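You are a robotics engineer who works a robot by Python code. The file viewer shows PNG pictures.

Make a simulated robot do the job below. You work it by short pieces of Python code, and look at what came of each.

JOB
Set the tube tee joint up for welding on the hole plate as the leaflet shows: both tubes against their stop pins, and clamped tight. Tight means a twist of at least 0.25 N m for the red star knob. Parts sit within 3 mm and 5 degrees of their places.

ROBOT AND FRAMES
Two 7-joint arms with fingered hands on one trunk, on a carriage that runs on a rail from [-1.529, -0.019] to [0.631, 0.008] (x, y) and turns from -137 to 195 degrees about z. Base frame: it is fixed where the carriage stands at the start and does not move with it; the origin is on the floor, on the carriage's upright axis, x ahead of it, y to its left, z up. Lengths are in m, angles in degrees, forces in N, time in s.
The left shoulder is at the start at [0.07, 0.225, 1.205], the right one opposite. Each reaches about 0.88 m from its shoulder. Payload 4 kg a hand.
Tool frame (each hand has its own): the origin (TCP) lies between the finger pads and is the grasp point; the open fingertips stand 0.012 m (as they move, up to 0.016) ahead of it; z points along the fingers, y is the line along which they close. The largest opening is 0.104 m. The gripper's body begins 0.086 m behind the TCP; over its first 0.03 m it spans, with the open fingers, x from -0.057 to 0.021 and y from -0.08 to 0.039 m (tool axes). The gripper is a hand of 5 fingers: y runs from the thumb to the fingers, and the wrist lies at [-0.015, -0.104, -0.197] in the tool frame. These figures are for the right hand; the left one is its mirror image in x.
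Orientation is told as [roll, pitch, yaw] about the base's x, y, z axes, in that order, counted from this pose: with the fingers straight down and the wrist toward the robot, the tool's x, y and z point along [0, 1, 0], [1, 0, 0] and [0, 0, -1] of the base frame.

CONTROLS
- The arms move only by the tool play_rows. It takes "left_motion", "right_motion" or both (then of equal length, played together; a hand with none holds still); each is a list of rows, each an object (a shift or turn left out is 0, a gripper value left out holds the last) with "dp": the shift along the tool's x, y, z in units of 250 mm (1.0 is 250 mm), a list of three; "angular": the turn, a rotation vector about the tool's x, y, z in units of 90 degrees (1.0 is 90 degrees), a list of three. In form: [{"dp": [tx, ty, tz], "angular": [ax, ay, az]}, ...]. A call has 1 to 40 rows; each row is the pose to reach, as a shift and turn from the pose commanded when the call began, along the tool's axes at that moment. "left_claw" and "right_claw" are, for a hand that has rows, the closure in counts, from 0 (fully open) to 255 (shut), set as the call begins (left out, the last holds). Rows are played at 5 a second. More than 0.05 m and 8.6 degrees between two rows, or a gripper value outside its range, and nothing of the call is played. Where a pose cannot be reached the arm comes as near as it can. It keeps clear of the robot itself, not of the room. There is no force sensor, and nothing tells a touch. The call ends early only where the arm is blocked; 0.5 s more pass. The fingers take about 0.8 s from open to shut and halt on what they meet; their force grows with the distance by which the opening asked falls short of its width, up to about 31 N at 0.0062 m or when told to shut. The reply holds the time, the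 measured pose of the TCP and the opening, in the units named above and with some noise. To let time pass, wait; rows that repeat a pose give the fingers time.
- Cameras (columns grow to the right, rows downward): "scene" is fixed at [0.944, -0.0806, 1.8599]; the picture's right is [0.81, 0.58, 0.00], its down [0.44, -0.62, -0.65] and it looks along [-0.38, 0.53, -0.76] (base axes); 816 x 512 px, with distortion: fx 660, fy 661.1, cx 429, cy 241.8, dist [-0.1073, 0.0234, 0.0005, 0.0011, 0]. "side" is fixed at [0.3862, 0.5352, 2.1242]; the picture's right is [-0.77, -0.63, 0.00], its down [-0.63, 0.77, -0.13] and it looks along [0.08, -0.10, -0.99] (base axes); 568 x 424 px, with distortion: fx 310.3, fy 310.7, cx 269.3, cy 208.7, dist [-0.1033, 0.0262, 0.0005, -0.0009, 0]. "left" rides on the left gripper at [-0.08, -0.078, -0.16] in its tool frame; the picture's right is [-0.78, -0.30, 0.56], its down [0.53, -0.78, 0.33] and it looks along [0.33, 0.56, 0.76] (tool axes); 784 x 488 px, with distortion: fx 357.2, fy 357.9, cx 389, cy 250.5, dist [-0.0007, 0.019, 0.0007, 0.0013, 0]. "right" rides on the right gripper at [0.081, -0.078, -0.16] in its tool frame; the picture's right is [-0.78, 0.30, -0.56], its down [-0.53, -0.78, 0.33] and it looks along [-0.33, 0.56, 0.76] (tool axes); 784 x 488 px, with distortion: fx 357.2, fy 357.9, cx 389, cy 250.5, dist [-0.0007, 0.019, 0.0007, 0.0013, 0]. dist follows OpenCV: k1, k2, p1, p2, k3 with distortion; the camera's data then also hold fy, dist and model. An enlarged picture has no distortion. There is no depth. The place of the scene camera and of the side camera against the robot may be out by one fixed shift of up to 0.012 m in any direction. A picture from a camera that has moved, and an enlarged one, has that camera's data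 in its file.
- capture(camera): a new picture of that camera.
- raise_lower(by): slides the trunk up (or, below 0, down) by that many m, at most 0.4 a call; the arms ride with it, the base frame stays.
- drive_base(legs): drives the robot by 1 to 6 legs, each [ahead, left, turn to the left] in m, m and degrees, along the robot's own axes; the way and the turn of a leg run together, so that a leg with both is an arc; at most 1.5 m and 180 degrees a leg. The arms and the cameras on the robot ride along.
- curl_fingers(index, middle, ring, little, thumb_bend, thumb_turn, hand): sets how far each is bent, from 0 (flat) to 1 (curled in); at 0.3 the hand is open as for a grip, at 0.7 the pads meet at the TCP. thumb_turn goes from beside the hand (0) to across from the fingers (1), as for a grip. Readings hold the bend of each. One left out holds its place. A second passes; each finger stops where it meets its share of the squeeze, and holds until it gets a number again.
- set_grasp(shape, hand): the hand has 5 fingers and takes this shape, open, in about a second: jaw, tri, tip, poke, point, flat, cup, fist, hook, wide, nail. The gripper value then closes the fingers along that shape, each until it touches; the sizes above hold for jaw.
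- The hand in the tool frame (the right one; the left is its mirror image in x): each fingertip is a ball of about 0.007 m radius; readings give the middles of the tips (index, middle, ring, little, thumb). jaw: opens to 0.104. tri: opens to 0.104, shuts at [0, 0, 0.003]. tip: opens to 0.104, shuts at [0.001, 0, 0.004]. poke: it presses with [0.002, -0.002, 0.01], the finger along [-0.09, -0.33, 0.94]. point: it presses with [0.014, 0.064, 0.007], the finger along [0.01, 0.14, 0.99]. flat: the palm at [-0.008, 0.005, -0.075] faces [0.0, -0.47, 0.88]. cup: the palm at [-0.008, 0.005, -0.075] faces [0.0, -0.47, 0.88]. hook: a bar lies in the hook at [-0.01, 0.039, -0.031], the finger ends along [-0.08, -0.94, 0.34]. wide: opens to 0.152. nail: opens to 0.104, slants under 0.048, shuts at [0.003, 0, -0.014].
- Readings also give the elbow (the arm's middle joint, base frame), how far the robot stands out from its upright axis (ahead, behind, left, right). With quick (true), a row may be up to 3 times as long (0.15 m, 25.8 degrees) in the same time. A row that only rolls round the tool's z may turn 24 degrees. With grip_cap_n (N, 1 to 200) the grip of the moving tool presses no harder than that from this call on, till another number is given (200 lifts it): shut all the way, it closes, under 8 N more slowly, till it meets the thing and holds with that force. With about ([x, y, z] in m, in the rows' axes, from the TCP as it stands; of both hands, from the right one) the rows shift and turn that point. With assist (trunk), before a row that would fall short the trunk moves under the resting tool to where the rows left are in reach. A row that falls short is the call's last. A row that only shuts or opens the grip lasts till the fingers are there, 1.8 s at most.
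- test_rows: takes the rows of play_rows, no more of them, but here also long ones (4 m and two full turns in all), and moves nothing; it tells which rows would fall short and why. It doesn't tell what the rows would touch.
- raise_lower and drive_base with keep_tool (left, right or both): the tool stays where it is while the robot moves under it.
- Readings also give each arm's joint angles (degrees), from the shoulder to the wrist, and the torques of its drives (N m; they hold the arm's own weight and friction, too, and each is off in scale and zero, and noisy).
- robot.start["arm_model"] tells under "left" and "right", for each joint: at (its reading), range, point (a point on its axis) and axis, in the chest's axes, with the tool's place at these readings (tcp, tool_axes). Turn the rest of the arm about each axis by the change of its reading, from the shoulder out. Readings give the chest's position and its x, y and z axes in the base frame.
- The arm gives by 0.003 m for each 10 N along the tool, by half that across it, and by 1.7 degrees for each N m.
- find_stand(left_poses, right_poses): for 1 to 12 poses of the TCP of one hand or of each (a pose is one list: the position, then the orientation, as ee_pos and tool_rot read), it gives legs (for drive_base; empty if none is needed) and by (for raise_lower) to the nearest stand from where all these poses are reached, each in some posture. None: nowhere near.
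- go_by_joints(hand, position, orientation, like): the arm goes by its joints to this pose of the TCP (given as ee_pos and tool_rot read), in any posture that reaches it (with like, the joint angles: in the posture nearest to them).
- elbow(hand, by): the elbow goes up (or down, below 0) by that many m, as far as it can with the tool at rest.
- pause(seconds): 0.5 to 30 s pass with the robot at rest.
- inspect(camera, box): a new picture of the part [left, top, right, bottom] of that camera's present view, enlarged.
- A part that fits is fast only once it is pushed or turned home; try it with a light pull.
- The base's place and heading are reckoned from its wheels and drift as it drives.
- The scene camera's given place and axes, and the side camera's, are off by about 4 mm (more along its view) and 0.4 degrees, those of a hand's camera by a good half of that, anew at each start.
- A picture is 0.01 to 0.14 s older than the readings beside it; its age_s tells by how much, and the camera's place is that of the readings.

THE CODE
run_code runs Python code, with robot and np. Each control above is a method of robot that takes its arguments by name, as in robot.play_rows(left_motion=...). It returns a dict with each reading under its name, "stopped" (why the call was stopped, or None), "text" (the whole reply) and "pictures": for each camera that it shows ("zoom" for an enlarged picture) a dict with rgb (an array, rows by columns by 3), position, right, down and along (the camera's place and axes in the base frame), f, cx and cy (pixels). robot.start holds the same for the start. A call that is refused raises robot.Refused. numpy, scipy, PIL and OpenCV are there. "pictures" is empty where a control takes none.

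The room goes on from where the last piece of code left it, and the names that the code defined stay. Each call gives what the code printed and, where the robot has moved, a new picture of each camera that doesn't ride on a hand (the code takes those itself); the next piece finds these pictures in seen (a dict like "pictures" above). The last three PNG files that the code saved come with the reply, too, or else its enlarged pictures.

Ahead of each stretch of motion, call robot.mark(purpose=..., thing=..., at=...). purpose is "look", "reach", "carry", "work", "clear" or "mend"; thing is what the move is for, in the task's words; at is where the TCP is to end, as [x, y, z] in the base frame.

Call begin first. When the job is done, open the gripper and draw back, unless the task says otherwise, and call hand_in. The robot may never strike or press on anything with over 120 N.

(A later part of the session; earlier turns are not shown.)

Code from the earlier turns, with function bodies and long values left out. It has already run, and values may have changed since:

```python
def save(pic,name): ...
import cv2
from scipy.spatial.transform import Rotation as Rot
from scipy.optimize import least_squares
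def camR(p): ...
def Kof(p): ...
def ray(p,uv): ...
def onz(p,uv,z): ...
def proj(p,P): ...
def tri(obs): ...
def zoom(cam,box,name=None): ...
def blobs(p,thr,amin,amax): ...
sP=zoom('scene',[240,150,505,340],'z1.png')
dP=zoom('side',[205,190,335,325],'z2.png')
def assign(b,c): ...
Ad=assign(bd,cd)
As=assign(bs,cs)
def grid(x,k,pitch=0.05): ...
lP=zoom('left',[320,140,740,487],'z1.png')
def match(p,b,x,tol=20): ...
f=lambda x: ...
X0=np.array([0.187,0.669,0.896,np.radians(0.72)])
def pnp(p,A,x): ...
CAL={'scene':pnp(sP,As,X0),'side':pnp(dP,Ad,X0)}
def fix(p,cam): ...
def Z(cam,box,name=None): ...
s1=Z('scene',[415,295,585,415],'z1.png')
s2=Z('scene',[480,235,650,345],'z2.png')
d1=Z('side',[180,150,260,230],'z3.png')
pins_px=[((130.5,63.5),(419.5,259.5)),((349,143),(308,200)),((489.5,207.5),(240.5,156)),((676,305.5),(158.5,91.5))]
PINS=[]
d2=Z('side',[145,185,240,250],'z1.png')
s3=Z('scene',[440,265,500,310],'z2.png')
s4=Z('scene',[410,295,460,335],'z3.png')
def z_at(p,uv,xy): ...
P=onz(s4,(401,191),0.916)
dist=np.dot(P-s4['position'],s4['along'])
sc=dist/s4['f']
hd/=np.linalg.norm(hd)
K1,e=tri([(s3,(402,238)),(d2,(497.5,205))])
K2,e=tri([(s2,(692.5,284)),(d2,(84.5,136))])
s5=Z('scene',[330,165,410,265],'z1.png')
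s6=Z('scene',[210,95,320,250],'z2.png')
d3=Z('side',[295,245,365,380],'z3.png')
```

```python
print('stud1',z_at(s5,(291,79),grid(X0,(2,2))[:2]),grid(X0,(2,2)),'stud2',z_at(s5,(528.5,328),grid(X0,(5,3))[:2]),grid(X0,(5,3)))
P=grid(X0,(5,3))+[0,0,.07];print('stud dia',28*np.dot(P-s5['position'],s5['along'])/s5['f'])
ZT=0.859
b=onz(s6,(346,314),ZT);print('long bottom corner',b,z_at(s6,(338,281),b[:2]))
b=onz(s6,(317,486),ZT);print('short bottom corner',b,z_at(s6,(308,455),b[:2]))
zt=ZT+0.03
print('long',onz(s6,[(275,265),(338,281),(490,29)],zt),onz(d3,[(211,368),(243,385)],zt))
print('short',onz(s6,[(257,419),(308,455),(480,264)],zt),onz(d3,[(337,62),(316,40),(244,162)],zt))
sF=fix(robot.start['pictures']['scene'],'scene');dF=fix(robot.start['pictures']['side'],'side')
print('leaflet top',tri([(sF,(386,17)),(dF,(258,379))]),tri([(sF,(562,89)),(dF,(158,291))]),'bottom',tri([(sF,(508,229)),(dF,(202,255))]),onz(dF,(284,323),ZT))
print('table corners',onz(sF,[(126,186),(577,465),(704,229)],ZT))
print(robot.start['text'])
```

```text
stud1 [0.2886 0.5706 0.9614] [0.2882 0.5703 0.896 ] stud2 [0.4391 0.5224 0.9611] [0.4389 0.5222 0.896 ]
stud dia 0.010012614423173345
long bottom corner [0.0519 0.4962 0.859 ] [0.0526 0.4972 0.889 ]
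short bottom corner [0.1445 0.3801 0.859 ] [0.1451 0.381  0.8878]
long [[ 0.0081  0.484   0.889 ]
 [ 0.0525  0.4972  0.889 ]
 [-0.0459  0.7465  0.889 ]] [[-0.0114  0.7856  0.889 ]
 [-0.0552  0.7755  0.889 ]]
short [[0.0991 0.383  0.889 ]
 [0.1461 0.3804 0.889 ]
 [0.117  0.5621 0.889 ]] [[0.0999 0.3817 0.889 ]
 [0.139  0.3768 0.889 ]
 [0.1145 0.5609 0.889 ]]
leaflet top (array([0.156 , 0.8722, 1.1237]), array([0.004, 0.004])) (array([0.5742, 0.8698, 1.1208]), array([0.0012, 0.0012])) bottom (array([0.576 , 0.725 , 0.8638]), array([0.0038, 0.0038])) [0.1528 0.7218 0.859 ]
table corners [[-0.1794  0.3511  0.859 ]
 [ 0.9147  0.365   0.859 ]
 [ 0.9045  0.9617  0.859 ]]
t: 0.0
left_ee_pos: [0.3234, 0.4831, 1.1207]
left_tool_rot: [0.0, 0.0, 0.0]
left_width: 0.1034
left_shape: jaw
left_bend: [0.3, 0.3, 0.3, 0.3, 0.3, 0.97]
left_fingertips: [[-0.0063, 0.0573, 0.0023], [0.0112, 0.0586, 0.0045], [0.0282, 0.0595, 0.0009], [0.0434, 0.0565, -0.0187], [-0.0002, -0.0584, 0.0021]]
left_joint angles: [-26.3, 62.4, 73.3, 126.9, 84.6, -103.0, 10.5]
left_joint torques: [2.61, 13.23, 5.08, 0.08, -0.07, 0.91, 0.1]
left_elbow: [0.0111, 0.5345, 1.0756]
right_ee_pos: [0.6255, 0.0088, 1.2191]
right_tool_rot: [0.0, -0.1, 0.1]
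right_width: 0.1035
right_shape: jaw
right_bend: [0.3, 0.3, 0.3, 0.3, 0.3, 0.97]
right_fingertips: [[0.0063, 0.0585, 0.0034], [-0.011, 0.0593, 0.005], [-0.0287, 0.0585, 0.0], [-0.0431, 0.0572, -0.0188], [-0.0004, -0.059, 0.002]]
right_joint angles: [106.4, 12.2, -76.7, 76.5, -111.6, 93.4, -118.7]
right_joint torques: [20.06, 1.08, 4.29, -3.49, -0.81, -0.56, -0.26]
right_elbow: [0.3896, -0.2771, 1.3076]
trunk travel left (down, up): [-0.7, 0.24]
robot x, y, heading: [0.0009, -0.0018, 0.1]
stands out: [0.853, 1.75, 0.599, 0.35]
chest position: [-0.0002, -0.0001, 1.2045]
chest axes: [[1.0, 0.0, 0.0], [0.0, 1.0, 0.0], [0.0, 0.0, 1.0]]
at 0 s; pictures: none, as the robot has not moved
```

```python
R0=np.array([[0,1,0],[1,0,0],[0,0,-1.]]).T
def Rt(rpy): return Rot.from_euler('xyz',rpy,degrees=True).as_matrix()@R0
def rpy(R): return Rot.from_matrix(R@R0.T).as_euler('xyz',degrees=True)
def Rz(a): return Rot.from_euler('z',a,degrees=True).as_matrix()
AM=robot.start['arm_model']
def fk(hand,q,all=False):
    m=AM[hand];R=np.eye(3);t=np.zeros(3);pts=[]
    for i in range(7):
        a=np.array(m['axis'][i]);a=a/np.linalg.norm(a);p=np.array(m['point'][i])
        pts.append(R@p+t)
        Ri=Rot.from_rotvec(a*np.radians(q[i]-m['at'][i])).as_matrix()
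        t=R@(p-Ri@p)+t;R=R@Ri
    P=R@np.array(m['tcp'])+t;T=R@np.array(m['tool_axes']).T
    return (P,T,np.array(pts)) if all else (P,T)
def ik(hand,P,T,q0,stand,w=0.002):
    # stand: x,y,heading,chest z
    Rb=Rz(stand[2]);Pc=Rb.T@(np.array(P)-[stand[0],stand[1],stand[3]]);Tc=Rb.T@T
    rg=np.array(AM[hand]['range']);q0=np.clip(q0,rg[:,0]+2.1,rg[:,1]-2.1)
    def f(q):
        p,t=fk(hand,q);return np.r_[(p-Pc)*100,Rot.from_matrix(t@Tc.T).as_rotvec()*20,(q-q0)*w]
    s=least_squares(f,q0,bounds=(rg[:,0]+2,rg[:,1]-2),max_nfev=60)
    return s.x,np.linalg.norm(s.fun[:6])
ps=np.array([robot.capture(camera='right')['pictures']['right']['position'] for i in range(6)]);print(ps)
print(robot.capture(camera='right').keys())
rp=[[.584,.445,.905,0,0,90],[.82,.474,.905,0,0,90],[.187,.62,.925,0,0,100],[.487,.675,.925,0,0,90],[.845,.687,.88,0,0,70],[.288,.57,.93,0,0,180],[.7,.666,.885,0,0,72],[.288,.57,.96,0,0,60],[.439,.522,.96,0,0,180]]
lp=[[0,.635,.875,0,0,12],[.35,.634,.91,0,0,90],[.12,.47,.875,0,0,-6],[.376,.52,.91,0,0,0]]
print(robot.find_stand(left_poses=lp,right_poses=rp))
```

```text
[[0.5464 0.089  1.3781]
 [0.5464 0.089  1.3781]
 [0.5464 0.089  1.3781]
 [0.5464 0.089  1.3781]
 [0.5464 0.089  1.3781]
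 [0.5464 0.089  1.3781]]
dict_keys(['stopped', 'text', 'taken', 'pictures'])
{'stopped': None, 'text': 'legs: [[0.2343, 0.0029, 0.0], [0.0, 0.0, 90.0]]\nby: -0.1', 'legs': [[0.2343, 0.0029, 0.0], [0.0, 0.0, 90.0]], 'by': -0.1, 'pictures': {}}
at 0 s; pictures: scene, side
```

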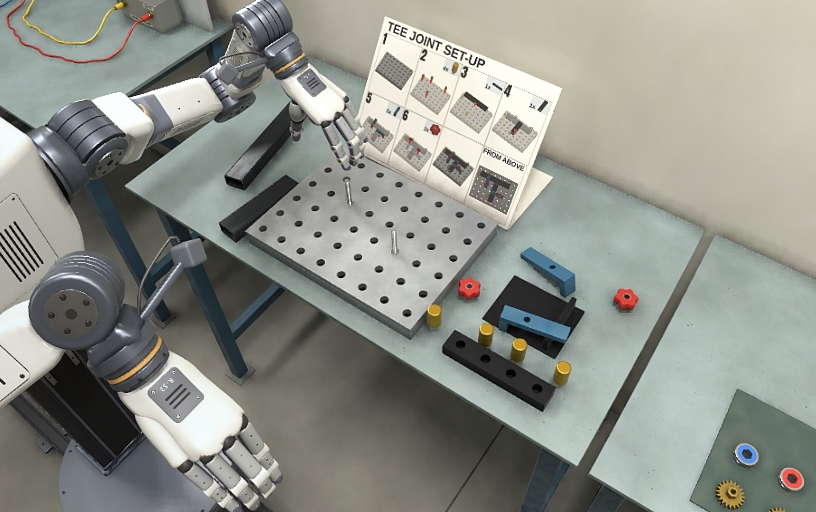

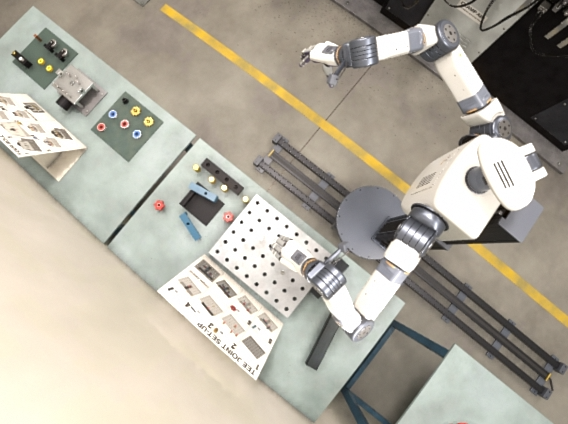

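```python
qR=np.array(robot.start['right_joint angles']);qL=np.array(robot.start['left_joint angles'])
def track(hand,q,P0,T0,P1,T1,stand,n=10):
    rv=Rot.from_matrix(T1@T0.T).as_rotvec();mx=0
    for s in np.linspace(0,1,n+1)[1:]:
        q,e=ik(hand,P0+(np.array(P1)-P0)*s,Rot.from_rotvec(rv*s).as_matrix()@T0,q,stand);mx=max(mx,e)
    return q,mx
def world(hand,q,stand):
    p,t=fk(hand,q);Rb=Rz(stand[2]);return Rb@p+[stand[0],stand[1],stand[3]],Rb@t
def yawrange(hand,q,P,y0,stand):
    P0,T0=world(hand,q,stand);q,e=track(hand,q,P0,T0,P,Rt([0,0,y0]),stand,8)
    if e>0.05:return None,np.round(q)
    out=[]
    for sg in(-1,1):
        qq=q;y=y0
        while abs(y-y0)<260:
            q2,e=ik(hand,P,Rt([0,0,y+sg*10]),qq,stand)
            if e>0.05 or np.abs(q2-qq).max()>35:break
            qq=q2;y+=sg*10
        out.append(y)
    return out,np.round(q)
for stand in [(0.33,0.004,90,1.205),(0.33,0.004,90,1.30)]:
    print(stand)
    for P in [[.584,.445,.905],[.82,.474,.905],[.187,.62,.925],[.845,.687,.88],[.288,.57,.95],[.439,.522,.95]]:
        print('R',P,*yawrange('right',qR,P,90,stand))
    for P in [[0,.635,.875],[.35,.634,.91],[.12,.47,.875],[.376,.52,.91],[.288,.57,.95]]:
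        print('L',P,*yawrange('left',qL,P,60,stand))
```

```text
(0.33, 0.004, 90, 1.205)
R [0.584, 0.445, 0.905] [-170, 130] [  72.   73.  -94.  135. -145.   66. -104.]
R [0.82, 0.474, 0.905] [-170, 90] [  73.   94.  -92.  108. -110.   37. -155.]
R [0.187, 0.62, 0.925] [60, 140] [  82.   -6.  -94.   67. -133.   75. -100.]
R [0.845, 0.687, 0.88] None [  85.   57. -108.   60.  -90.   32. -170.]
R [0.288, 0.57, 0.95] [-20, 150] [  84.   14.  -92.   97. -134.   83.  -94.]
R [0.439, 0.522, 0.95] [-170, 140] [  81.   41.  -91.  120. -136.   82.  -97.]
L [0, 0.635, 0.875] None [-64. 140.  19.  85. 162.  -9. -47.]
L [0.35, 0.634, 0.91] None [-64. 145.  46. 109.  48. -19.  78.]
L [0.12, 0.47, 0.875] [-10, 100] [-64. 128.  30. 124.  29. -28.  79.]
L [0.376, 0.52, 0.91] None [-64. 145.  47. 122.  41. -27.  89.]
L [0.288, 0.57, 0.95] None [-64. 145.  48. 113.  58. -28.  70.]
(0.33, 0.004, 90, 1.3)
R [0.584, 0.445, 0.905] [-170, 140] [  62.   67. -100.  126. -161.   59.  -96.]
R [0.82, 0.474, 0.905] [-170, 90] [  65.   87.  -99.  101. -125.   23. -142.]
R [0.187, 0.62, 0.925] [60, 140] [  73.   -8.  -99.   60. -139.   67.  -97.]
R [0.845, 0.687, 0.88] None [  74.   51. -107.   52.  -90.   22. -170.]
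R [0.288, 0.57, 0.95] [-10, 150] [  75.   13.  -98.   91. -143.   76.  -91.]
R [0.439, 0.522, 0.95] [-170, 150] [  72.   40.  -97.  115. -148.   74.  -93.]
L [0, 0.635, 0.875] None [-64. 145.   8.  92.  99.  10.  20.]
L [0.35, 0.634, 0.91] None [-64. 145.  37. 111.  26. -15.  99.]
L [0.12, 0.47, 0.875] [-140, 190] [  4.  40. -22. 115.  37. -62.   3.]
L [0.376, 0.52, 0.91] None [-64. 145.  37. 122.  22. -21. 104.]
L [0.288, 0.57, 0.95] None [-64. 145.  36. 114.  32. -19.  93.]
at 0 s; pictures: none, as the robot has not moved
```

```python
def rv2m(a,t):
    K=np.array([[0,-a[2],a[1]],[a[2],0,-a[0]],[-a[1],a[0],0]]);return np.eye(3)+np.sin(t)*K+(1-np.cos(t))*K@K
MM={h:(np.array(AM[h]['axis'])/np.linalg.norm(AM[h]['axis'],axis=1)[:,None],np.array(AM[h]['point']),np.array(AM[h]['at']),np.array(AM[h]['range']),np.array(AM[h]['tcp']),np.array(AM[h]['tool_axes']).T) for h in('left','right')}
def fkj(h,q):
    ax,pt,at,rg,tcp,ta=MM[h];R=np.eye(3);t=np.zeros(3);A=[];Pp=[]
    for i in range(7):
        A.append(R@ax[i]);Pp.append(R@pt[i]+t)
        Ri=rv2m(ax[i],np.radians(q[i]-at[i]));t=R@(pt[i]-Ri@pt[i])+t;R=R@Ri
    P=R@tcp+t;A=np.array(A);Pp=np.array(Pp)
    return P,R@ta,np.r_[np.cross(A,P-Pp).T,A.T],Pp
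def ik2(h,P,T,q,stand,it=40,center=0.15):
    Rb=Rz(stand[2]);Pc=Rb.T@(np.array(P)-[stand[0],stand[1],stand[3]]);Tc=Rb.T@T
    rg=MM[h][3];mid=rg.mean(1);hw=(rg[:,1]-rg[:,0])/2;q=np.array(q,float)
    for k in range(it):
        p,t,J,_=fkj(h,q);e=np.r_[Pc-p,cv2.Rodrigues(Tc@t.T)[0].ravel()*0.3];J=J.copy();J[3:]*=0.3
        u=(q-mid)/hw;W=1/(1+30*np.abs(u)**12)
        Ji=(J*W).T@np.linalg.inv((J*W)@J.T+1e-5*np.eye(6))
        dq=Ji@e
        if k<it-6:
            g=-center*u**5*3;n=np.linalg.svd(J)[2][-1];dq=dq+n*np.clip(n@g,-.08,.08)
        m=np.abs(dq).max()
        if m>0.3:dq*=0.3/m
        q=np.clip(q+np.degrees(dq),rg[:,0]+1,rg[:,1]-1)
    p,t,J,Pp=fkj(h,q)
    return q,np.linalg.norm(np.r_[Pc-p,cv2.Rodrigues(Tc@t.T)[0].ravel()*0.3]),Rb@Pp[3]+[stand[0],stand[1],stand[3]]
rng=np.random.default_rng(0)
def sols(h,P,T,stand,n=14):
    out=[]
    for i in range(n):
        rg=MM[h][3];q,e,el=ik2(h,P,T,rng.uniform(rg[:,0],rg[:,1])*0.8,stand,it=70)
        if e<1e-3 and not any(np.abs(q-o[0]).max()<25 for o in out):out.append((q,el))
    return out
stand=(0.33,0.004,90,1.25)
for h,P,y in [('right',[.584,.445,.905],90),('right',[.187,.62,.925],90),('right',[.845,.687,.88],90),('right',[.288,.57,.95],180),('left',[0,.635,.875],12),('left',[.35,.634,.91],90),('left',[.376,.52,.91],0)]:
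    print(h,P,y)
    for q,el in sols(h,P,Rt([0,0,y]),stand):print('   ',np.round(q),el)
```

```text
right [0.584, 0.445, 0.905] 90
    [  4.  49. -21. 132.  24. -79.  44.] [0.8081 0.1102 1.025 ]
    [  46.   70.  -74.  132. -153.   66. -108.] [0.8676 0.1756 1.1609]
    [ 35.  68. -61. 132.  27. -68.  68.] [0.8641 0.1642 1.1392]
right [0.187, 0.62, 0.925] 90
    [  85.   -8. -108.   65. -126.   66.  -93.] [0.4881 0.4063 1.2171]
    [ 70.  -7. -84.  64.  33. -77.  75.] [0.4964 0.3895 1.1359]
right [0.845, 0.687, 0.88] 90
    [  45.   39.  -16.   49. -131.   58.  162.] [0.7653 0.2763 1.0744]
    [ 45.  40. -19.  49.  52. -57. -17.] [0.7706 0.2747 1.079 ]
    [ 59.  52. -64.  49.  80. -42.  -8.] [0.81   0.2728 1.1429]
    [ 81.   8. 111.  49. 122.  54. 104.] [0.6195 0.403  1.1899]
right [0.288, 0.57, 0.95] 180
    [ 82.  19. -95.  76. -71.  51. 137.] [0.6473 0.3983 1.2021]
    [ 66.  17. -69.  76.  87. -67. -41.] [0.6362 0.3785 1.1208]
left [0, 0.635, 0.875] 12
    [ 54.  37. -42.  48.  90. -81. -82.] [-0.0886  0.3087  1.0969]
    [ 82.  -1. 115.  48. 109.  90.  49.] [0.0947 0.4102 1.1966]
    [ 66.  43. -74.  48. -65.  70.  96.] [-0.1112  0.316   1.1466]
left [0.35, 0.634, 0.91] 90
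    [ 61.  11. -73.  80.  27. -78.  66.] [0.0565 0.3714 1.0913]
    [  32.  -16.  -21.   80.  163.   82. -157.] [0.2065 0.2623 0.985 ]
    [  86.   11. -109.   80. -131.   62.  -93.] [0.0586 0.4098 1.2174]
left [0.376, 0.52, 0.91] 0
    [ 59.  20. -70.  86.  80. -64. -35.] [0.006  0.3564 1.0873]
    [ 69.  22. -85.  86. -89.  53. 146.] [-0.0053  0.3761  1.138 ]
at 0 s; pictures: none, as the robot has not moved
```

```python
stand=(0.33,0.004,90,1.2045);st0=(0,0,0,1.2045)
Pw=np.array([0.62,0.42,1.10])
Pc=Rz(-90)@(Pw-[0.33,0.004,0]);print(Pc)
for q,el in sols('right',Pc,Rt([0,0,0]),st0,20):
    tr=np.array([fkj('right',qR+(q-qR)*s)[0]+[0,0,1.2045] for s in np.linspace(0,1,11)])
    a,b=tr[0],tr[-1];u=(b-a)/np.linalg.norm(b-a)
    print(np.round(q),el,'dev',np.linalg.norm(np.cross(tr-a,u),axis=1).max().round(3),'minz',tr[:,2].min().round(3))
print('other bench',onz(dF,[(452,346),(565,420),(390,420)],0.859), onz(sF,[(232,25),(150,15),(195,25)],0.9))
print('floor things',onz(dF,[(470,70),(400,20),(567,150)],0.0), onz(dF,[(470,70),(400,20),(567,150)],0.8))
Z('side',[360,0,567,160],'z1.png');Z('scene',[0,0,260,160],'z2.png');
s7=Z('scene',[215,165,305,250],'z3.png')
```

```text
[ 0.416 -0.29   1.1  ]
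[  91.   82.  -69.  139. -104.   84. -123.] [ 0.1352 -0.5592  1.2132] dev 0.058 minz 1.1
[ 84.  82. -61. 139.  76. -85.  56.] [ 0.1379 -0.5587  1.2066] dev 0.25 minz 1.1
[ -4. 110.  18. 139.  81. -63.  61.] [ 0.0983 -0.5429  1.3233] dev 0.274 minz 1.1
other bench [[-0.4489  0.3623  0.859 ]
 [-1.027   0.2971  0.859 ]
 [-0.4242  0.7511  0.859 ]] [[-0.4034  0.8974  0.9   ]
 [-0.6444  0.8052  0.9   ]
 [-0.4914  0.8408  0.9   ]]
floor things [[ 0.0523 -1.5516  0.    ]
 [ 0.7351 -1.5333  0.    ]
 [-0.9296 -1.5357  0.    ]] [[ 0.1775 -0.7635  0.8   ]
 [ 0.6034 -0.7522  0.8   ]
 [-0.4351 -0.7536  0.8   ]]
at 0 s; pictures: z1.png, z2.png, z3.png
```

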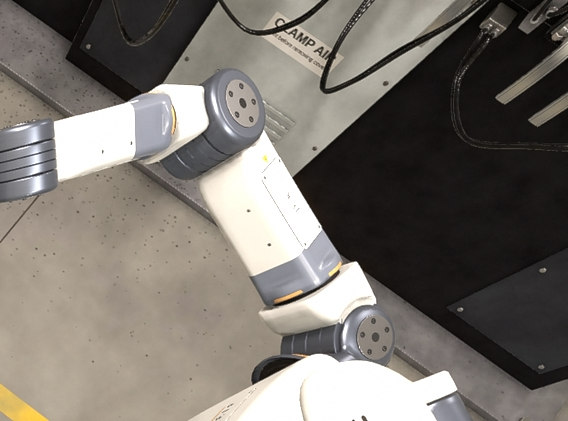

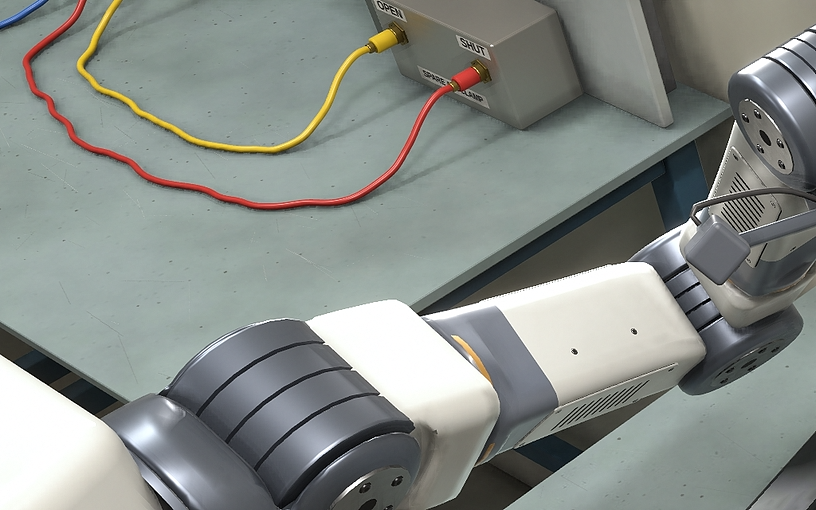

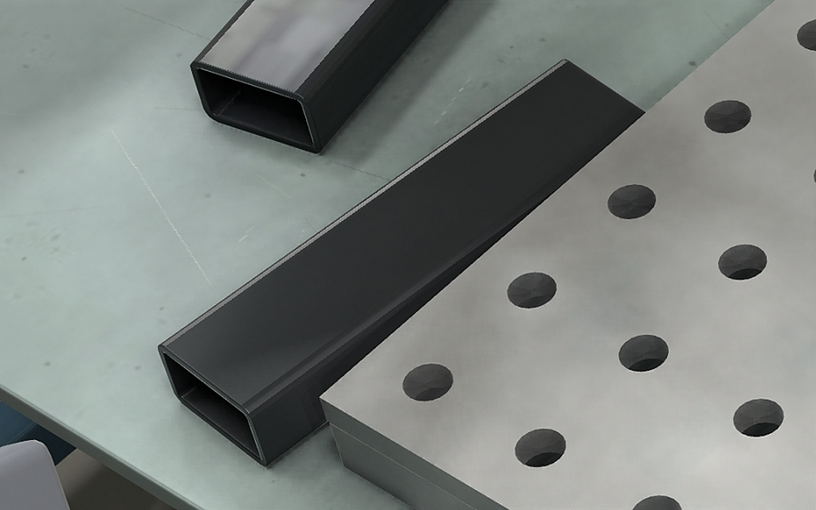

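```python
Pw=np.array([0.66,0.47,1.08]);Pc=Rz(-90)@(Pw-[0.33,0.004,0])
S=sols('right',Pc,Rt([0,0,0]),st0,20)
for q,el in S:print(np.round(q),el)
robot.mark(purpose='reach',thing='stop pin',at=[0.66,0.47,1.08])
try:
    r=robot.go_by_joints(hand='right',position=Pc.tolist(),orientation=[0,0,0],like=[50,65,-50,128,55,-80,45])
    print(r['text'])
except robot.Refused as e: print('refused',e)
```

```text
[ 87.  82. -72. 128.  72. -76.  47.] [ 0.1338 -0.5595  1.2075]
[  79.   82.  -63.  128. -108.   78. -133.] [ 0.1356 -0.5592  1.2008]
[-12. 109.  17. 128.  79. -56.  53.] [ 0.1131 -0.5436  1.3167]
[  -8.  115.   10.  128.  -99.   50. -126.] [ 0.1103 -0.531   1.3485]
t: 4.8
left_ee_pos: [0.3236, 0.4832, 1.1207]
left_tool_rot: [0.0, 0.0, 0.0]
left_width: 0.1034
left_shape: jaw
left_bend: [0.3, 0.3, 0.3, 0.3, 0.3, 0.97]
left_fingertips: [[-0.0063, 0.0573, 0.0023], [0.0112, 0.0586, 0.0045], [0.0282, 0.0595, 0.0009], [0.0434, 0.0565, -0.0187], [-0.0002, -0.0584, 0.0021]]
left_joint angles: [-26.2, 62.5, 73.3, 126.9, 84.7, -103.1, 10.6]
left_joint torques: [2.49, 12.51, 4.88, 0.16, -0.06, 0.87, 0.07]
left_elbow: [0.0133, 0.5372, 1.0783]
right_ee_pos: [0.466, -0.3307, 1.0787]
right_tool_rot: [0.1, 0.2, 0.0]
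right_width: 0.1037
right_shape: jaw
right_bend: [0.3, 0.3, 0.3, 0.3, 0.3, 0.97]
right_fingertips: [[0.0063, 0.0585, 0.0034], [-0.011, 0.0593, 0.005], [-0.0284, 0.0601, -0.0002], [-0.0431, 0.0572, -0.0188], [-0.0004, -0.059, 0.002]]
right_joint angles: [55.2, 78.6, -37.0, 128.4, 70.1, -82.8, 45.1]
right_joint torques: [11.27, 6.67, 4.5, -2.59, -0.54, 0.56, -0.23]
right_elbow: [0.1456, -0.5544, 1.1724]
trunk travel left (down, up): [-0.7, 0.24]
robot x, y, heading: [0.0009, -0.0018, 0.1]
stands out: [0.853, 1.75, 0.599, 0.63]
chest position: [0.0006, -0.0002, 1.2042]
chest axes: [[1.0, 0.0, -0.0002], [0.0, 1.0, 0.0], [0.0002, 0.0, 1.0]]
at 5 s; pictures: scene, side
```

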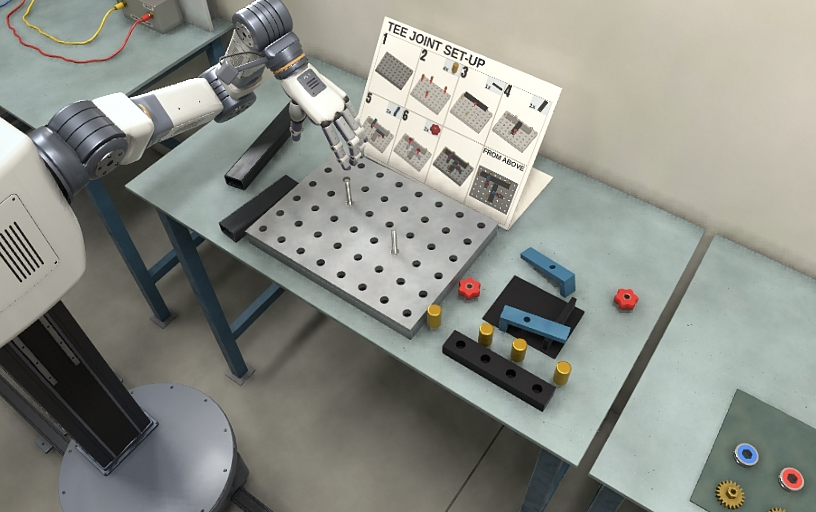

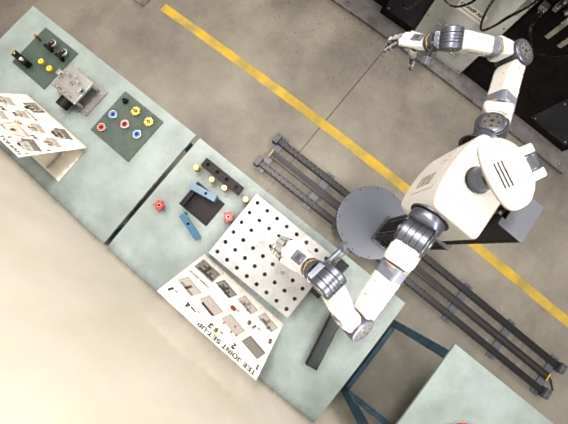

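```python
REF={'cA':Z('scene',[495,295,580,350]),'cB':Z('scene',[510,240,590,300]),'k2':Z('scene',[600,280,650,320]),'left0':lP}
def brief(r):
    print('t',r['t'],'stopped',r['stopped'])
    for h in('left','right'):
        print(h,r[h+'_ee_pos'],r[h+'_tool_rot'],'w',r[h+'_width'],'q',r[h+'_joint angles'])
robot.mark(purpose='reach',thing='stop pin',at=[0.66,0.47,1.08])
r=robot.drive_base(legs=[[0.33,0.004,0],[0,0,90]]);print(r['text'])
last=r
c=robot.capture(camera='right')['pictures']['right'];save(c,'z1.png')
```

```text
t: 10.6
left_ee_pos: [-0.148, 0.3347, 1.1221]
left_tool_rot: [0.1, -0.1, 89.3]
left_width: 0.1034
left_shape: jaw
left_bend: [0.3, 0.3, 0.3, 0.3, 0.3, 0.97]
left_fingertips: [[-0.0063, 0.0573, 0.0023], [0.0112, 0.0586, 0.0045], [0.0282, 0.0595, 0.0009], [0.0434, 0.0565, -0.0187], [-0.0002, -0.0584, 0.0021]]
left_joint angles: [-26.2, 62.5, 73.4, 126.9, 84.7, -103.0, 10.6]
left_joint torques: [2.17, 13.61, 4.88, -0.03, -0.08, 0.84, 0.1]
left_elbow: [-0.2058, 0.0229, 1.077]
right_ee_pos: [0.6658, 0.4664, 1.0798]
right_tool_rot: [0.0, 0.2, 89.3]
right_width: 0.1037
right_shape: jaw
right_bend: [0.3, 0.3, 0.3, 0.3, 0.3, 0.97]
right_fingertips: [[0.0063, 0.0585, 0.0034], [-0.011, 0.0593, 0.005], [-0.0284, 0.0601, -0.0002], [-0.0431, 0.0572, -0.0188], [-0.0004, -0.059, 0.002]]
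right_joint angles: [55.2, 78.5, -37.0, 128.3, 70.1, -82.9, 44.9]
right_joint torques: [10.42, 6.77, 4.26, -2.95, -0.72, 0.59, -0.25]
right_elbow: [0.8905, 0.1418, 1.1703]
trunk travel left (down, up): [-0.699, 0.241]
robot x, y, heading: [0.3309, 0.0062, 89.1]
stands out: [0.542, 0.228, 2.082, 0.63]
chest position: [0.331, 0.0051, 1.2048]
chest axes: [[0.0126, 0.9999, 0.0], [-0.9999, 0.0126, -0.0003], [-0.0003, 0.0, 1.0]]
at 11 s; pictures: scene, side, z1.png
```

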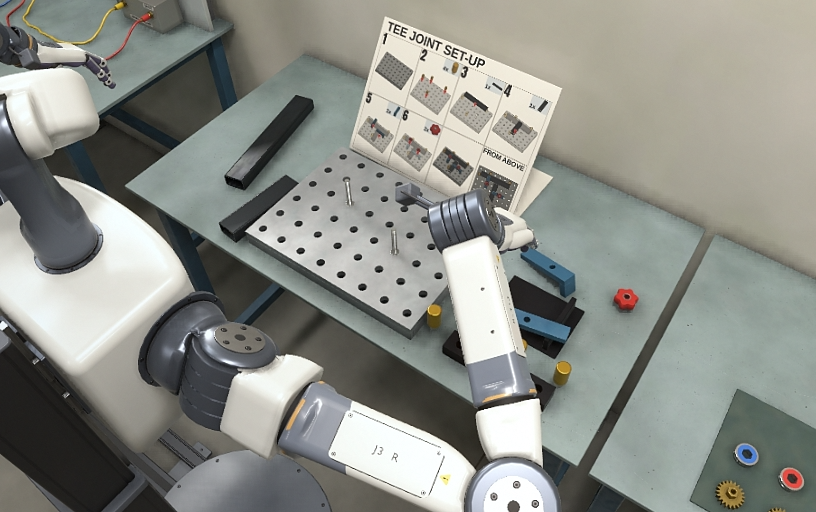

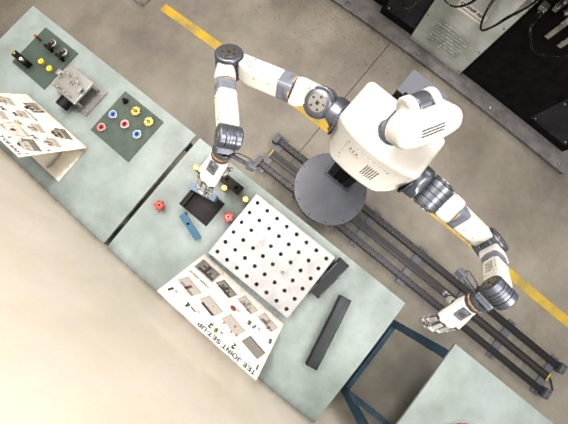

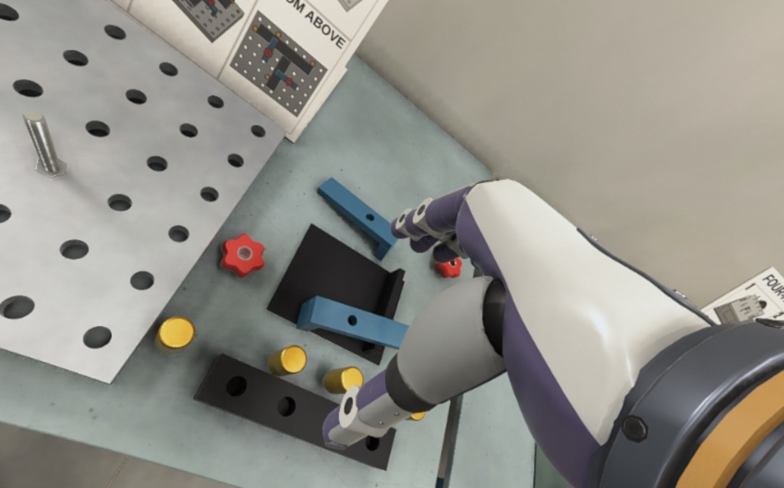

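```python
from scipy.ndimage import map_coordinates,gaussian_filter
def setpose(p,Rm,o):
    q=dict(p);q['right'],q['down'],q['along']=Rm;q['position']=np.array(o);return q
def gray(p): return cv2.cvtColor(p['rgb'],cv2.COLOR_RGB2GRAY).astype(float)
def sample(p,g,P):
    uv=proj(p,P.reshape(-1,3));return map_coordinates(g,[uv[:,1],uv[:,0]],order=1,mode='nearest').reshape(P.shape[:-1])
def find_hole(p,g,C,search=0.008,rad=0.008):
    if np.dot(C-p['position'],p['along'])<0.05:return None
    h,w=g.shape;uv=proj(p,C+np.array([[.01,0,0],[-.01,0,0],[0,.01,0],[0,-.01,0]]))
    if (uv<1).any() or (uv[:,0]>w-2).any() or (uv[:,1]>h-2).any():return None
    st=0.0004;n=int((search+0.012)/st);xs=np.arange(-n,n+1)*st
    X,Y=np.meshgrid(xs,xs);I=sample(p,g,C+np.stack([X,Y,0*X],-1)).astype(np.float32)
    m=int(0.0115/st);xx,yy=np.meshgrid(np.arange(-m,m+1)*st,np.arange(-m,m+1)*st);T=(np.hypot(xx,yy)>rad).astype(np.float32)
    res=cv2.matchTemplate(I,T,cv2.TM_CCOEFF_NORMED);j,i=np.unravel_index(res.argmax(),res.shape)
    if res.max()<0.75:return None
    c=C+[xs[i+m],xs[j+m],0]
    th=np.linspace(0,2*np.pi,48,endpoint=False);rr=np.linspace(rad-0.003,rad+0.003,61);D=np.c_[np.cos(th),np.sin(th),0*th]
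    I=sample(p,g,c+D[:,None,:]*rr[None,:,None]);G=np.clip(np.gradient(gaussian_filter(I,(0,2)),axis=1),0,None)
    G=np.clip(G-0.4*G.max(1,keepdims=True),0,None)+1e-9;re=(G*rr).sum(1)/G.sum(1)
    A=np.c_[D[:,:2],np.ones(48)];k=np.ones(48,bool)
    for it in range(3):
        x=np.linalg.lstsq(A[k],re[k],rcond=None)[0];e=re-A@x;k=np.abs(e)<max(2*np.std(e[k]),0.0002)
    if k.sum()<38 or np.std(e[k])>0.00035 or abs(x[2]-rad)>0.001:return None
    return c+[x[0],x[1],0],x[2]
SKIP={(2,2),(5,3)}
def holes(p,search=0.008):
    g=gray(p);A={};rs=[]
    for c in range(8):
        for r_ in range(6):
            if (c,r_) in SKIP:continue
            h=find_hole(p,g,grid(X0,(c,r_)),search)
            if h is not None:A[(c,r_)]=proj(p,h[0]);rs.append(h[1])
    return A,rs
def locate(p,search=0.012,verbose=True):
    q=p
    for it in range(2):
        A,rs=holes(q,search if it==0 else 0.003)
        if len(A)<4:
            print('too few holes',len(A));return None,A
        for k in range(2):
            q=setpose(q,*pnp(q,A,X0));e={k:np.linalg.norm(proj(q,grid(X0,k))-u) for k,u in A.items()}
            th=max(3*np.median(list(e.values())),0.5);A={k:u for k,u in A.items() if e[k]<th}
    if verbose:print('holes',len(A),'rms px',np.sqrt(np.mean([e[k]**2 for k in A])).round(2),'r',np.mean(rs).round(5),'dpos',q['position']-p['position'],'drot',Rot.from_matrix(camR(q).T@camR(p)).as_rotvec(degrees=True).round(2))
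    return q,A
cq,A=locate(c)
OBS=[dict(hand='right',pic={k:v for k,v in c.items() if k!='rgb'},A=A)]
print('pin1',onz(cq,(176,330),0.916),PINS[0],'pin2',onz(cq,(291,357),0.916),PINS[1],'knob1',onz(cq,(245,253),0.888),K1)
for cam,box in(('scene',[240,140,450,340]),('side',[205,190,335,325])):
    z=Z(cam,box);q,A=locate(z,0.004)
s8=Z('scene',[210,85,330,250],'z1.png');d4=Z('side',[295,250,365,378],'z2.png');d5=Z('side',[300,252,355,302],'z3.png')
```

```text
holes 17 rms px 0.06 r 0.00794 dpos [-0.0001  0.0007  0.0039] drot [-0.51  0.15 -0.3 ]
pin1 [0.5829 0.446  0.916 ] [0.5838 0.445  0.9158] pin2 [0.6761 0.4648 0.916 ] [0.6785 0.4643 0.9161] knob1 [0.596  0.5416 0.888 ] [0.5958 0.5416 0.8882]
holes 36 rms px 0.04 r 0.00814 dpos [-0.0001 -0.0003 -0.0002] drot [ 0.01 -0.01 -0.01]
holes 46 rms px 0.06 r 0.00771 dpos [ 0.001  -0.006  -0.0003] drot [ 0.27  0.04 -0.  ]
at 11 s; pictures: z1.png, z2.png, z3.png
```

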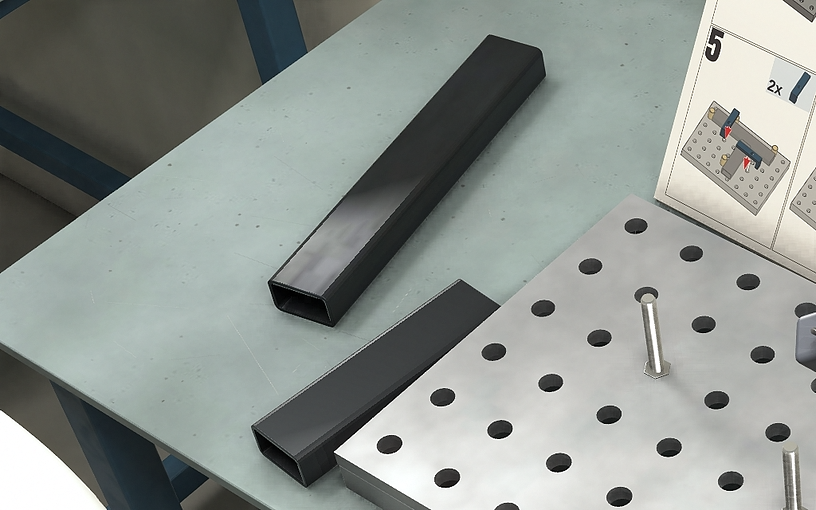

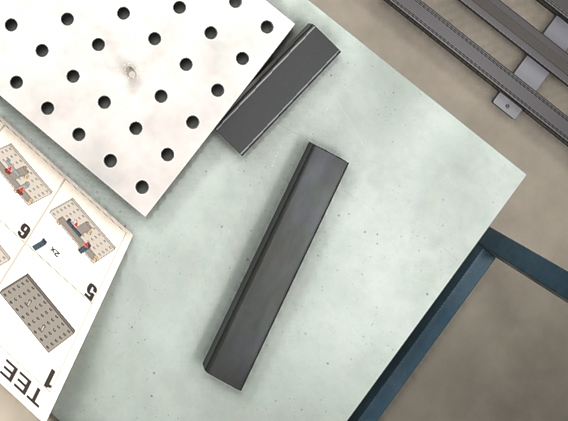

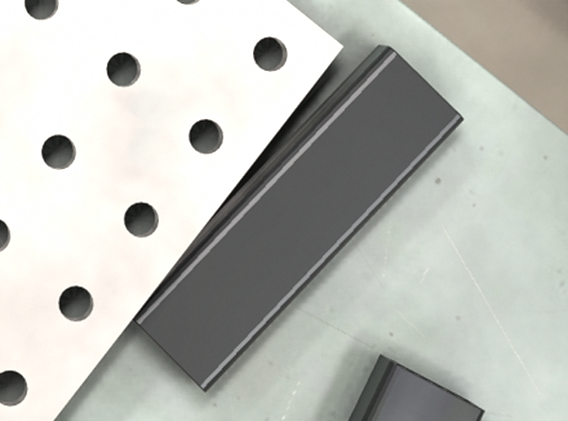

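```python
from scipy.spatial.transform import Slerp
# ---- world (plate anchored) <-> base
PIV=np.array([0.4,0.55,0.896])
class WB: pass
WB.x=np.zeros(6); WB.he={'left':np.zeros(6),'right':np.zeros(6)}
def w2b(P,R=None,x=None):
    x=WB.x if x is None else x;M=Rot.from_rotvec(x[3:]).as_matrix();Pb=M@(np.array(P)-PIV)+PIV+x[:3]
    return Pb if R is None else (Pb,M@R)
def b2w(P,R=None,x=None):
    x=WB.x if x is None else x;M=Rot.from_rotvec(x[3:]).as_matrix();Pw=M.T@(np.array(P)-PIV-x[:3])+PIV
    return Pw if R is None else (Pw,M.T@R)
def camw(p,hand,x=None,he=None):
    he=WB.he[hand] if he is None else he;C=camR(p).T
    o=np.array(p['position'])+C@he[:3];C=C@Rot.from_rotvec(he[3:]).as_matrix()
    o,C=b2w(o,C,x);return setpose(p,C.T,o)
def bundle(verbose=True):
    def f(v):
        out=[v[:3]/0.01,(v[3:6]-np.radians([0.45,0,0]))/np.radians([0.2,0.2,0.5]),v[6:9]/0.0025,v[9:12]/np.radians(0.25),v[12:15]/0.0025,v[15:18]/np.radians(0.25)]
        for o in OBS:
            if 'w' not in o:o['w']=pnp(o['pic'],o['A'],X0)
            q=camw(o['pic'],o['hand'],v[:6],v[6:12] if o['hand']=='right' else v[12:18])
            G=np.array([grid(X0,k) for k in o['A']]);g=G.mean(0)
            Rm,oo=o['w'];n=min(len(G),12)/12
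            out+=[(camR(q)@(g-q['position'])-Rm@(g-oo))/0.0006*n,Rot.from_matrix(camR(q)@Rm.T).as_rotvec()/np.radians(0.15)*n]
        return np.concatenate(out)
    s=least_squares(f,np.r_[WB.x,WB.he['right'],WB.he['left']],x_scale=0.001);v=s.x
    WB.x=v[:6];WB.he['right']=v[6:12];WB.he['left']=v[12:18]
    if verbose:print('WB mm',(v[:3]*1e3).round(1),np.degrees(v[3:6]).round(2),'heR',(v[6:9]*1e3).round(1),np.degrees(v[9:12]).round(2),'heL',(v[12:15]*1e3).round(1),np.degrees(v[15:18]).round(2),'rms',np.sqrt(np.mean(s.fun[18:]**2)).round(2))
bundle()
CMD={}
def meas(r,h): return np.array(r[h+'_ee_pos'],float),Rt(r[h+'_tool_rot'])
for h in('left','right'):CMD[h]=meas(last,h)
def path(P0,R0_,wps,v=0.2,w=38,acc=0.5,blend=0.04):
    # wps: list of (P,R[,speed]); rounded corners; returns poses at 5 Hz
    Ps=[np.array(P0)]+[np.array(a[0],float) for a in wps];Rs=[R0_]+[a[1] for a in wps];vs=[a[2] if len(a)>2 else v for a in wps]
    rv=[np.zeros(3)]
    def seg(i,s): return Ps[i]+(Ps[i+1]-Ps[i])*s, Rot.from_rotvec(Rot.from_matrix(Rs[i+1]@Rs[i].T).as_rotvec()*s).as_matrix()@Rs[i]
    n=len(wps);Ln=[max(np.linalg.norm(Ps[i+1]-Ps[i]),1e-6) for i in range(n)]
    fa=[0]+[min(blend,Ln[i]*0.5,Ln[i-1]*0.5)/Ln[i] for i in range(1,n)];fb=[min(blend,Ln[i]*0.5,Ln[i+1]*0.5)/Ln[i] for i in range(n-1)]+[0]
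    D=[]
    for i in range(n):
        for s in np.linspace(fa[i],1-fb[i],60):D.append((*seg(i,s),vs[i]))
        if i<n-1:
            for u in np.linspace(0,1,22)[1:-1]:
                a=seg(i,1-fb[i]*(1-u));b=seg(i+1,fa[i+1]*u)
                D.append((a[0]*(1-u)+b[0]*u,Rot.from_rotvec(Rot.from_matrix(b[1]@a[1].T).as_rotvec()*u).as_matrix()@a[1],vs[i]*(1-u)+vs[i+1]*u))
    PP=np.array([d[0] for d in D]);RR=Rot.from_matrix(np.array([d[1] for d in D]));VV=np.array([d[2] for d in D])
    dl=np.linalg.norm(np.diff(PP,axis=0),axis=1);da=np.degrees((RR[1:]*RR[:-1].inv()).magnitude())
    ds=np.maximum(np.maximum(dl,da/w*0.2),1e-9);vm=np.minimum(VV[1:]*ds/np.maximum(dl,1e-12),w*ds/np.maximum(da,1e-12));vm=np.minimum(vm,0.23)
    u=np.r_[0,vm];u[-1]=0
    for i in range(1,len(u)):u[i]=min(u[i],np.sqrt(u[i-1]**2+2*acc*ds[i-1]))
    for i in range(len(u)-2,-1,-1):u[i]=min(u[i],np.sqrt(u[i+1]**2+2*acc*ds[i]))
    t=np.r_[0,np.cumsum(2*ds/np.maximum(u[1:]+u[:-1],1e-6))];t+=np.arange(len(t))*1e-9
    N=max(1,int(np.ceil(t[-1]/0.2)));ts=np.clip(np.linspace(0,t[-1],N+1)[1:],0,t[-1])
    Ro=Slerp(t,RR)(ts).as_matrix()
    return [(np.array([np.interp(x,t,PP[:,k]) for k in range(3)]),Ro[i]) for i,x in enumerate(ts)]
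def torows(h,poses):
    P0,R0_=CMD[h]
    return [{'dp':(R0_.T@(P-P0)/0.25).tolist(),'angular':(Rot.from_matrix(R0_.T@R).as_rotvec(degrees=True)/90).tolist()} for P,R in poses]
def claw(wd): return int(np.clip(round(255*(1-wd/0.104)),0,255))
def cur(h): return b2w(*CMD[h])
def plan(h,wps,**kw):
    ww=[]
    for a in wps:
        R=a[1] if np.ndim(a[1])==2 else Rt([0,0,a[1]]) if np.ndim(a[1])==0 else Rt(a[1])
        ww.append((*w2b(a[0],R),*a[2:]))
    return path(*CMD[h],ww,**kw)
def report(r,h):
    P,R=meas(r,h);Pw,Rw=b2w(P,R)
    print(h,'t',r['t'],'world',Pw,rpy(Rw).round(1),'err mm',((P-CMD[h][0])*1e3).round(1),'deg',Rot.from_matrix(R@CMD[h][1].T).as_rotvec(degrees=True).round(1),'w',r[h+'_width'],'q',r[h+'_joint angles'],'STOP '+str(r['stopped']) if r['stopped'] else '')
def play(poses,claws={},cap=None,quiet=False,**kw):
    global last
    n=max(len(p) for p in poses.values());a=dict(kw)
    for h,p in poses.items():
        p=p+[p[-1]]*(n-len(p));a[h+'_motion']=torows(h,p)
        if claws.get(h) is not None:a[h+'_claw']=claws[h]
    if cap is not None:a['grip_cap_n']=cap
    r=robot.play_rows(**a);last=r
    for h,p in poses.items():
        CMD[h]=p[-1]
        if not quiet or r['stopped']:report(r,h)
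        if r['stopped']:CMD[h]=meas(r,h)
    if r['stopped']:print(r['text'][:600])
    return r
def move(h,wps,width=None,cap=None,**kw):
    return play({h:plan(h,wps,**kw)},{h:None if width is None else claw(width)},cap)
def grip(h,width,cap=None,n=1): return play({h:[CMD[h]]*n},{h:claw(width)},cap)
def test(h,poses): 
    t=robot.test_rows(**{h+'_motion':torows(h,poses)});print(len(poses),t['text'][:500])
def look(h,name=None,add=True,search=0.006):
    p=robot.capture(camera=h)['pictures'][h]
    if name:save(p,name)
    q0=camw(p,h);q,A=locate(q0,search)
    if q is not None and add and len(A)>=6:OBS.append(dict(hand=h,pic={k:v for k,v in p.items() if k!='rgb'},A=A,w=(camR(q),q['position'])))
    return q0,q
def hz(h,box,like=None,name=None):
    z=zoom(h,box,name)
    return camw(z,h) if like is None else setpose(z,camR(like),like['position'])
robot.mark(purpose='reach',thing='stop pin',at=w2b([*PINS[3][:2],0.903]).tolist())
r=robot.set_grasp(shape='tri',hand='right');last=r;print(r['right_fingertips'],r['right_bend'],r['right_width']);report(r,'right')
q0,q=look('right','z1.png',add=False)
```

```text
WB mm [-0.2  1.3 -2.6] [ 0.47 -0.05  0.23] heR [ 0.1  0.  -0.2] [-0.03 -0.06  0.07] heL [0. 0. 0.] [0. 0. 0.] rms 0.1
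[[0.0089, 0.0583, 0.0026], [-0.0085, 0.0596, 0.004], [-0.0258, -0.0071, -0.0521], [-0.0371, -0.0096, -0.0572], [-0.0004, -0.059, 0.002]] [0.31, 0.3, 0.93, 0.93, 0.3, 0.97] 0.1019
right t 11.5 world [0.6673 0.4659 1.0828] [ 0.   0.6 89. ] err mm [ 1.5  0.4 -0.1] deg [ 0.1 -0.  -0.1] w 0.1019 q [55.2, 78.6, -36.9, 128.3, 70.1, -82.8, 45.0] 
holes 17 rms px 0.05 r 0.00794 dpos [-0.0001  0.0004 -0.0006] drot [ 0.02  0.13 -0.01]
at 12 s; pictures: scene, side, z1.png
```

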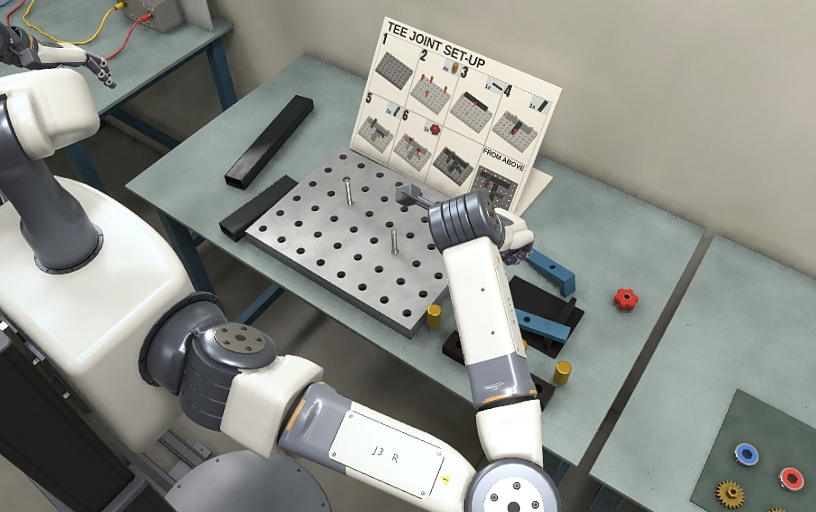

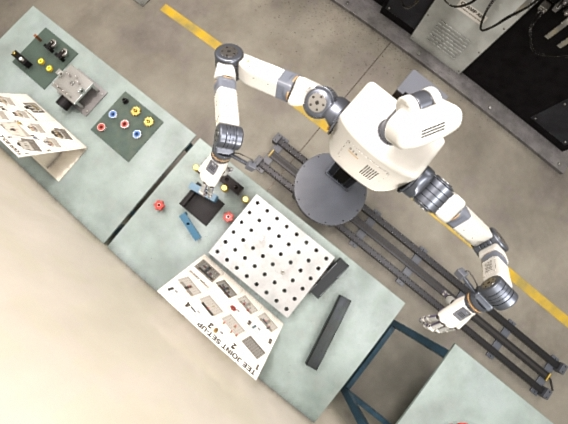

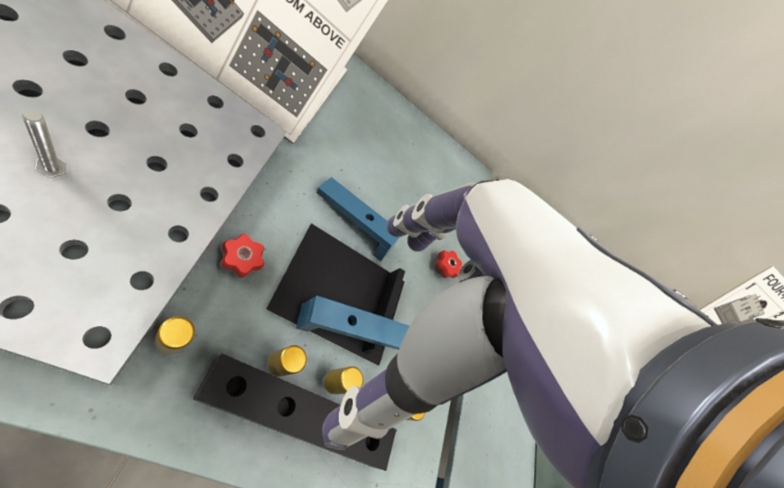

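```python
CMD['right']=((CMD['right'][0]+meas(last,'right')[0])/2,Rt([0,0.2,89.3]))
P=np.array([*PINS[3][:2],0.945])
ps=plan('right',[(P+[0,0,0.04],90),(P,90,0.1)]);test('right',ps)
r=play({'right':ps},{'right':claw(0.05)});print(r['right_fingertips'])
q0,q=look('right','z1.png')
z=hz('right',[250,220,490,420],None,'z2.png')
print(proj(z,PINS[3]))
Z('scene',[510,290,620,400],'z3.png');
```

```text
8 every row is in reach
right fingertips at the last pose, as now bent (base frame): [[0.813, 0.534, 0.94], [0.831, 0.535, 0.939], [0.847, 0.468, 0.994], [0.859, 0.467, 0.999], [0.823, 0.417, 0.94]]
right t 13.7 world [0.823  0.4742 0.9428] [-0.1  0.2 89.8] err mm [ 1.2  0.5 -2.2] deg [-0.2 -0.1 -0.2] w 0.0498 q [36.4, 95.2, -51.6, 109.0, 74.6, -39.0, 23.2] 
[[0.0089, 0.0316, 0.0039], [-0.0089, 0.032, 0.0031], [-0.0251, -0.0077, -0.0549], [-0.0361, -0.0095, -0.0619], [-0.0004, -0.0329, 0.0032]]
too few holes 0
[364.7961 255.315 ]
at 14 s; pictures: scene, side, z1.png, z2.png, z3.png
```

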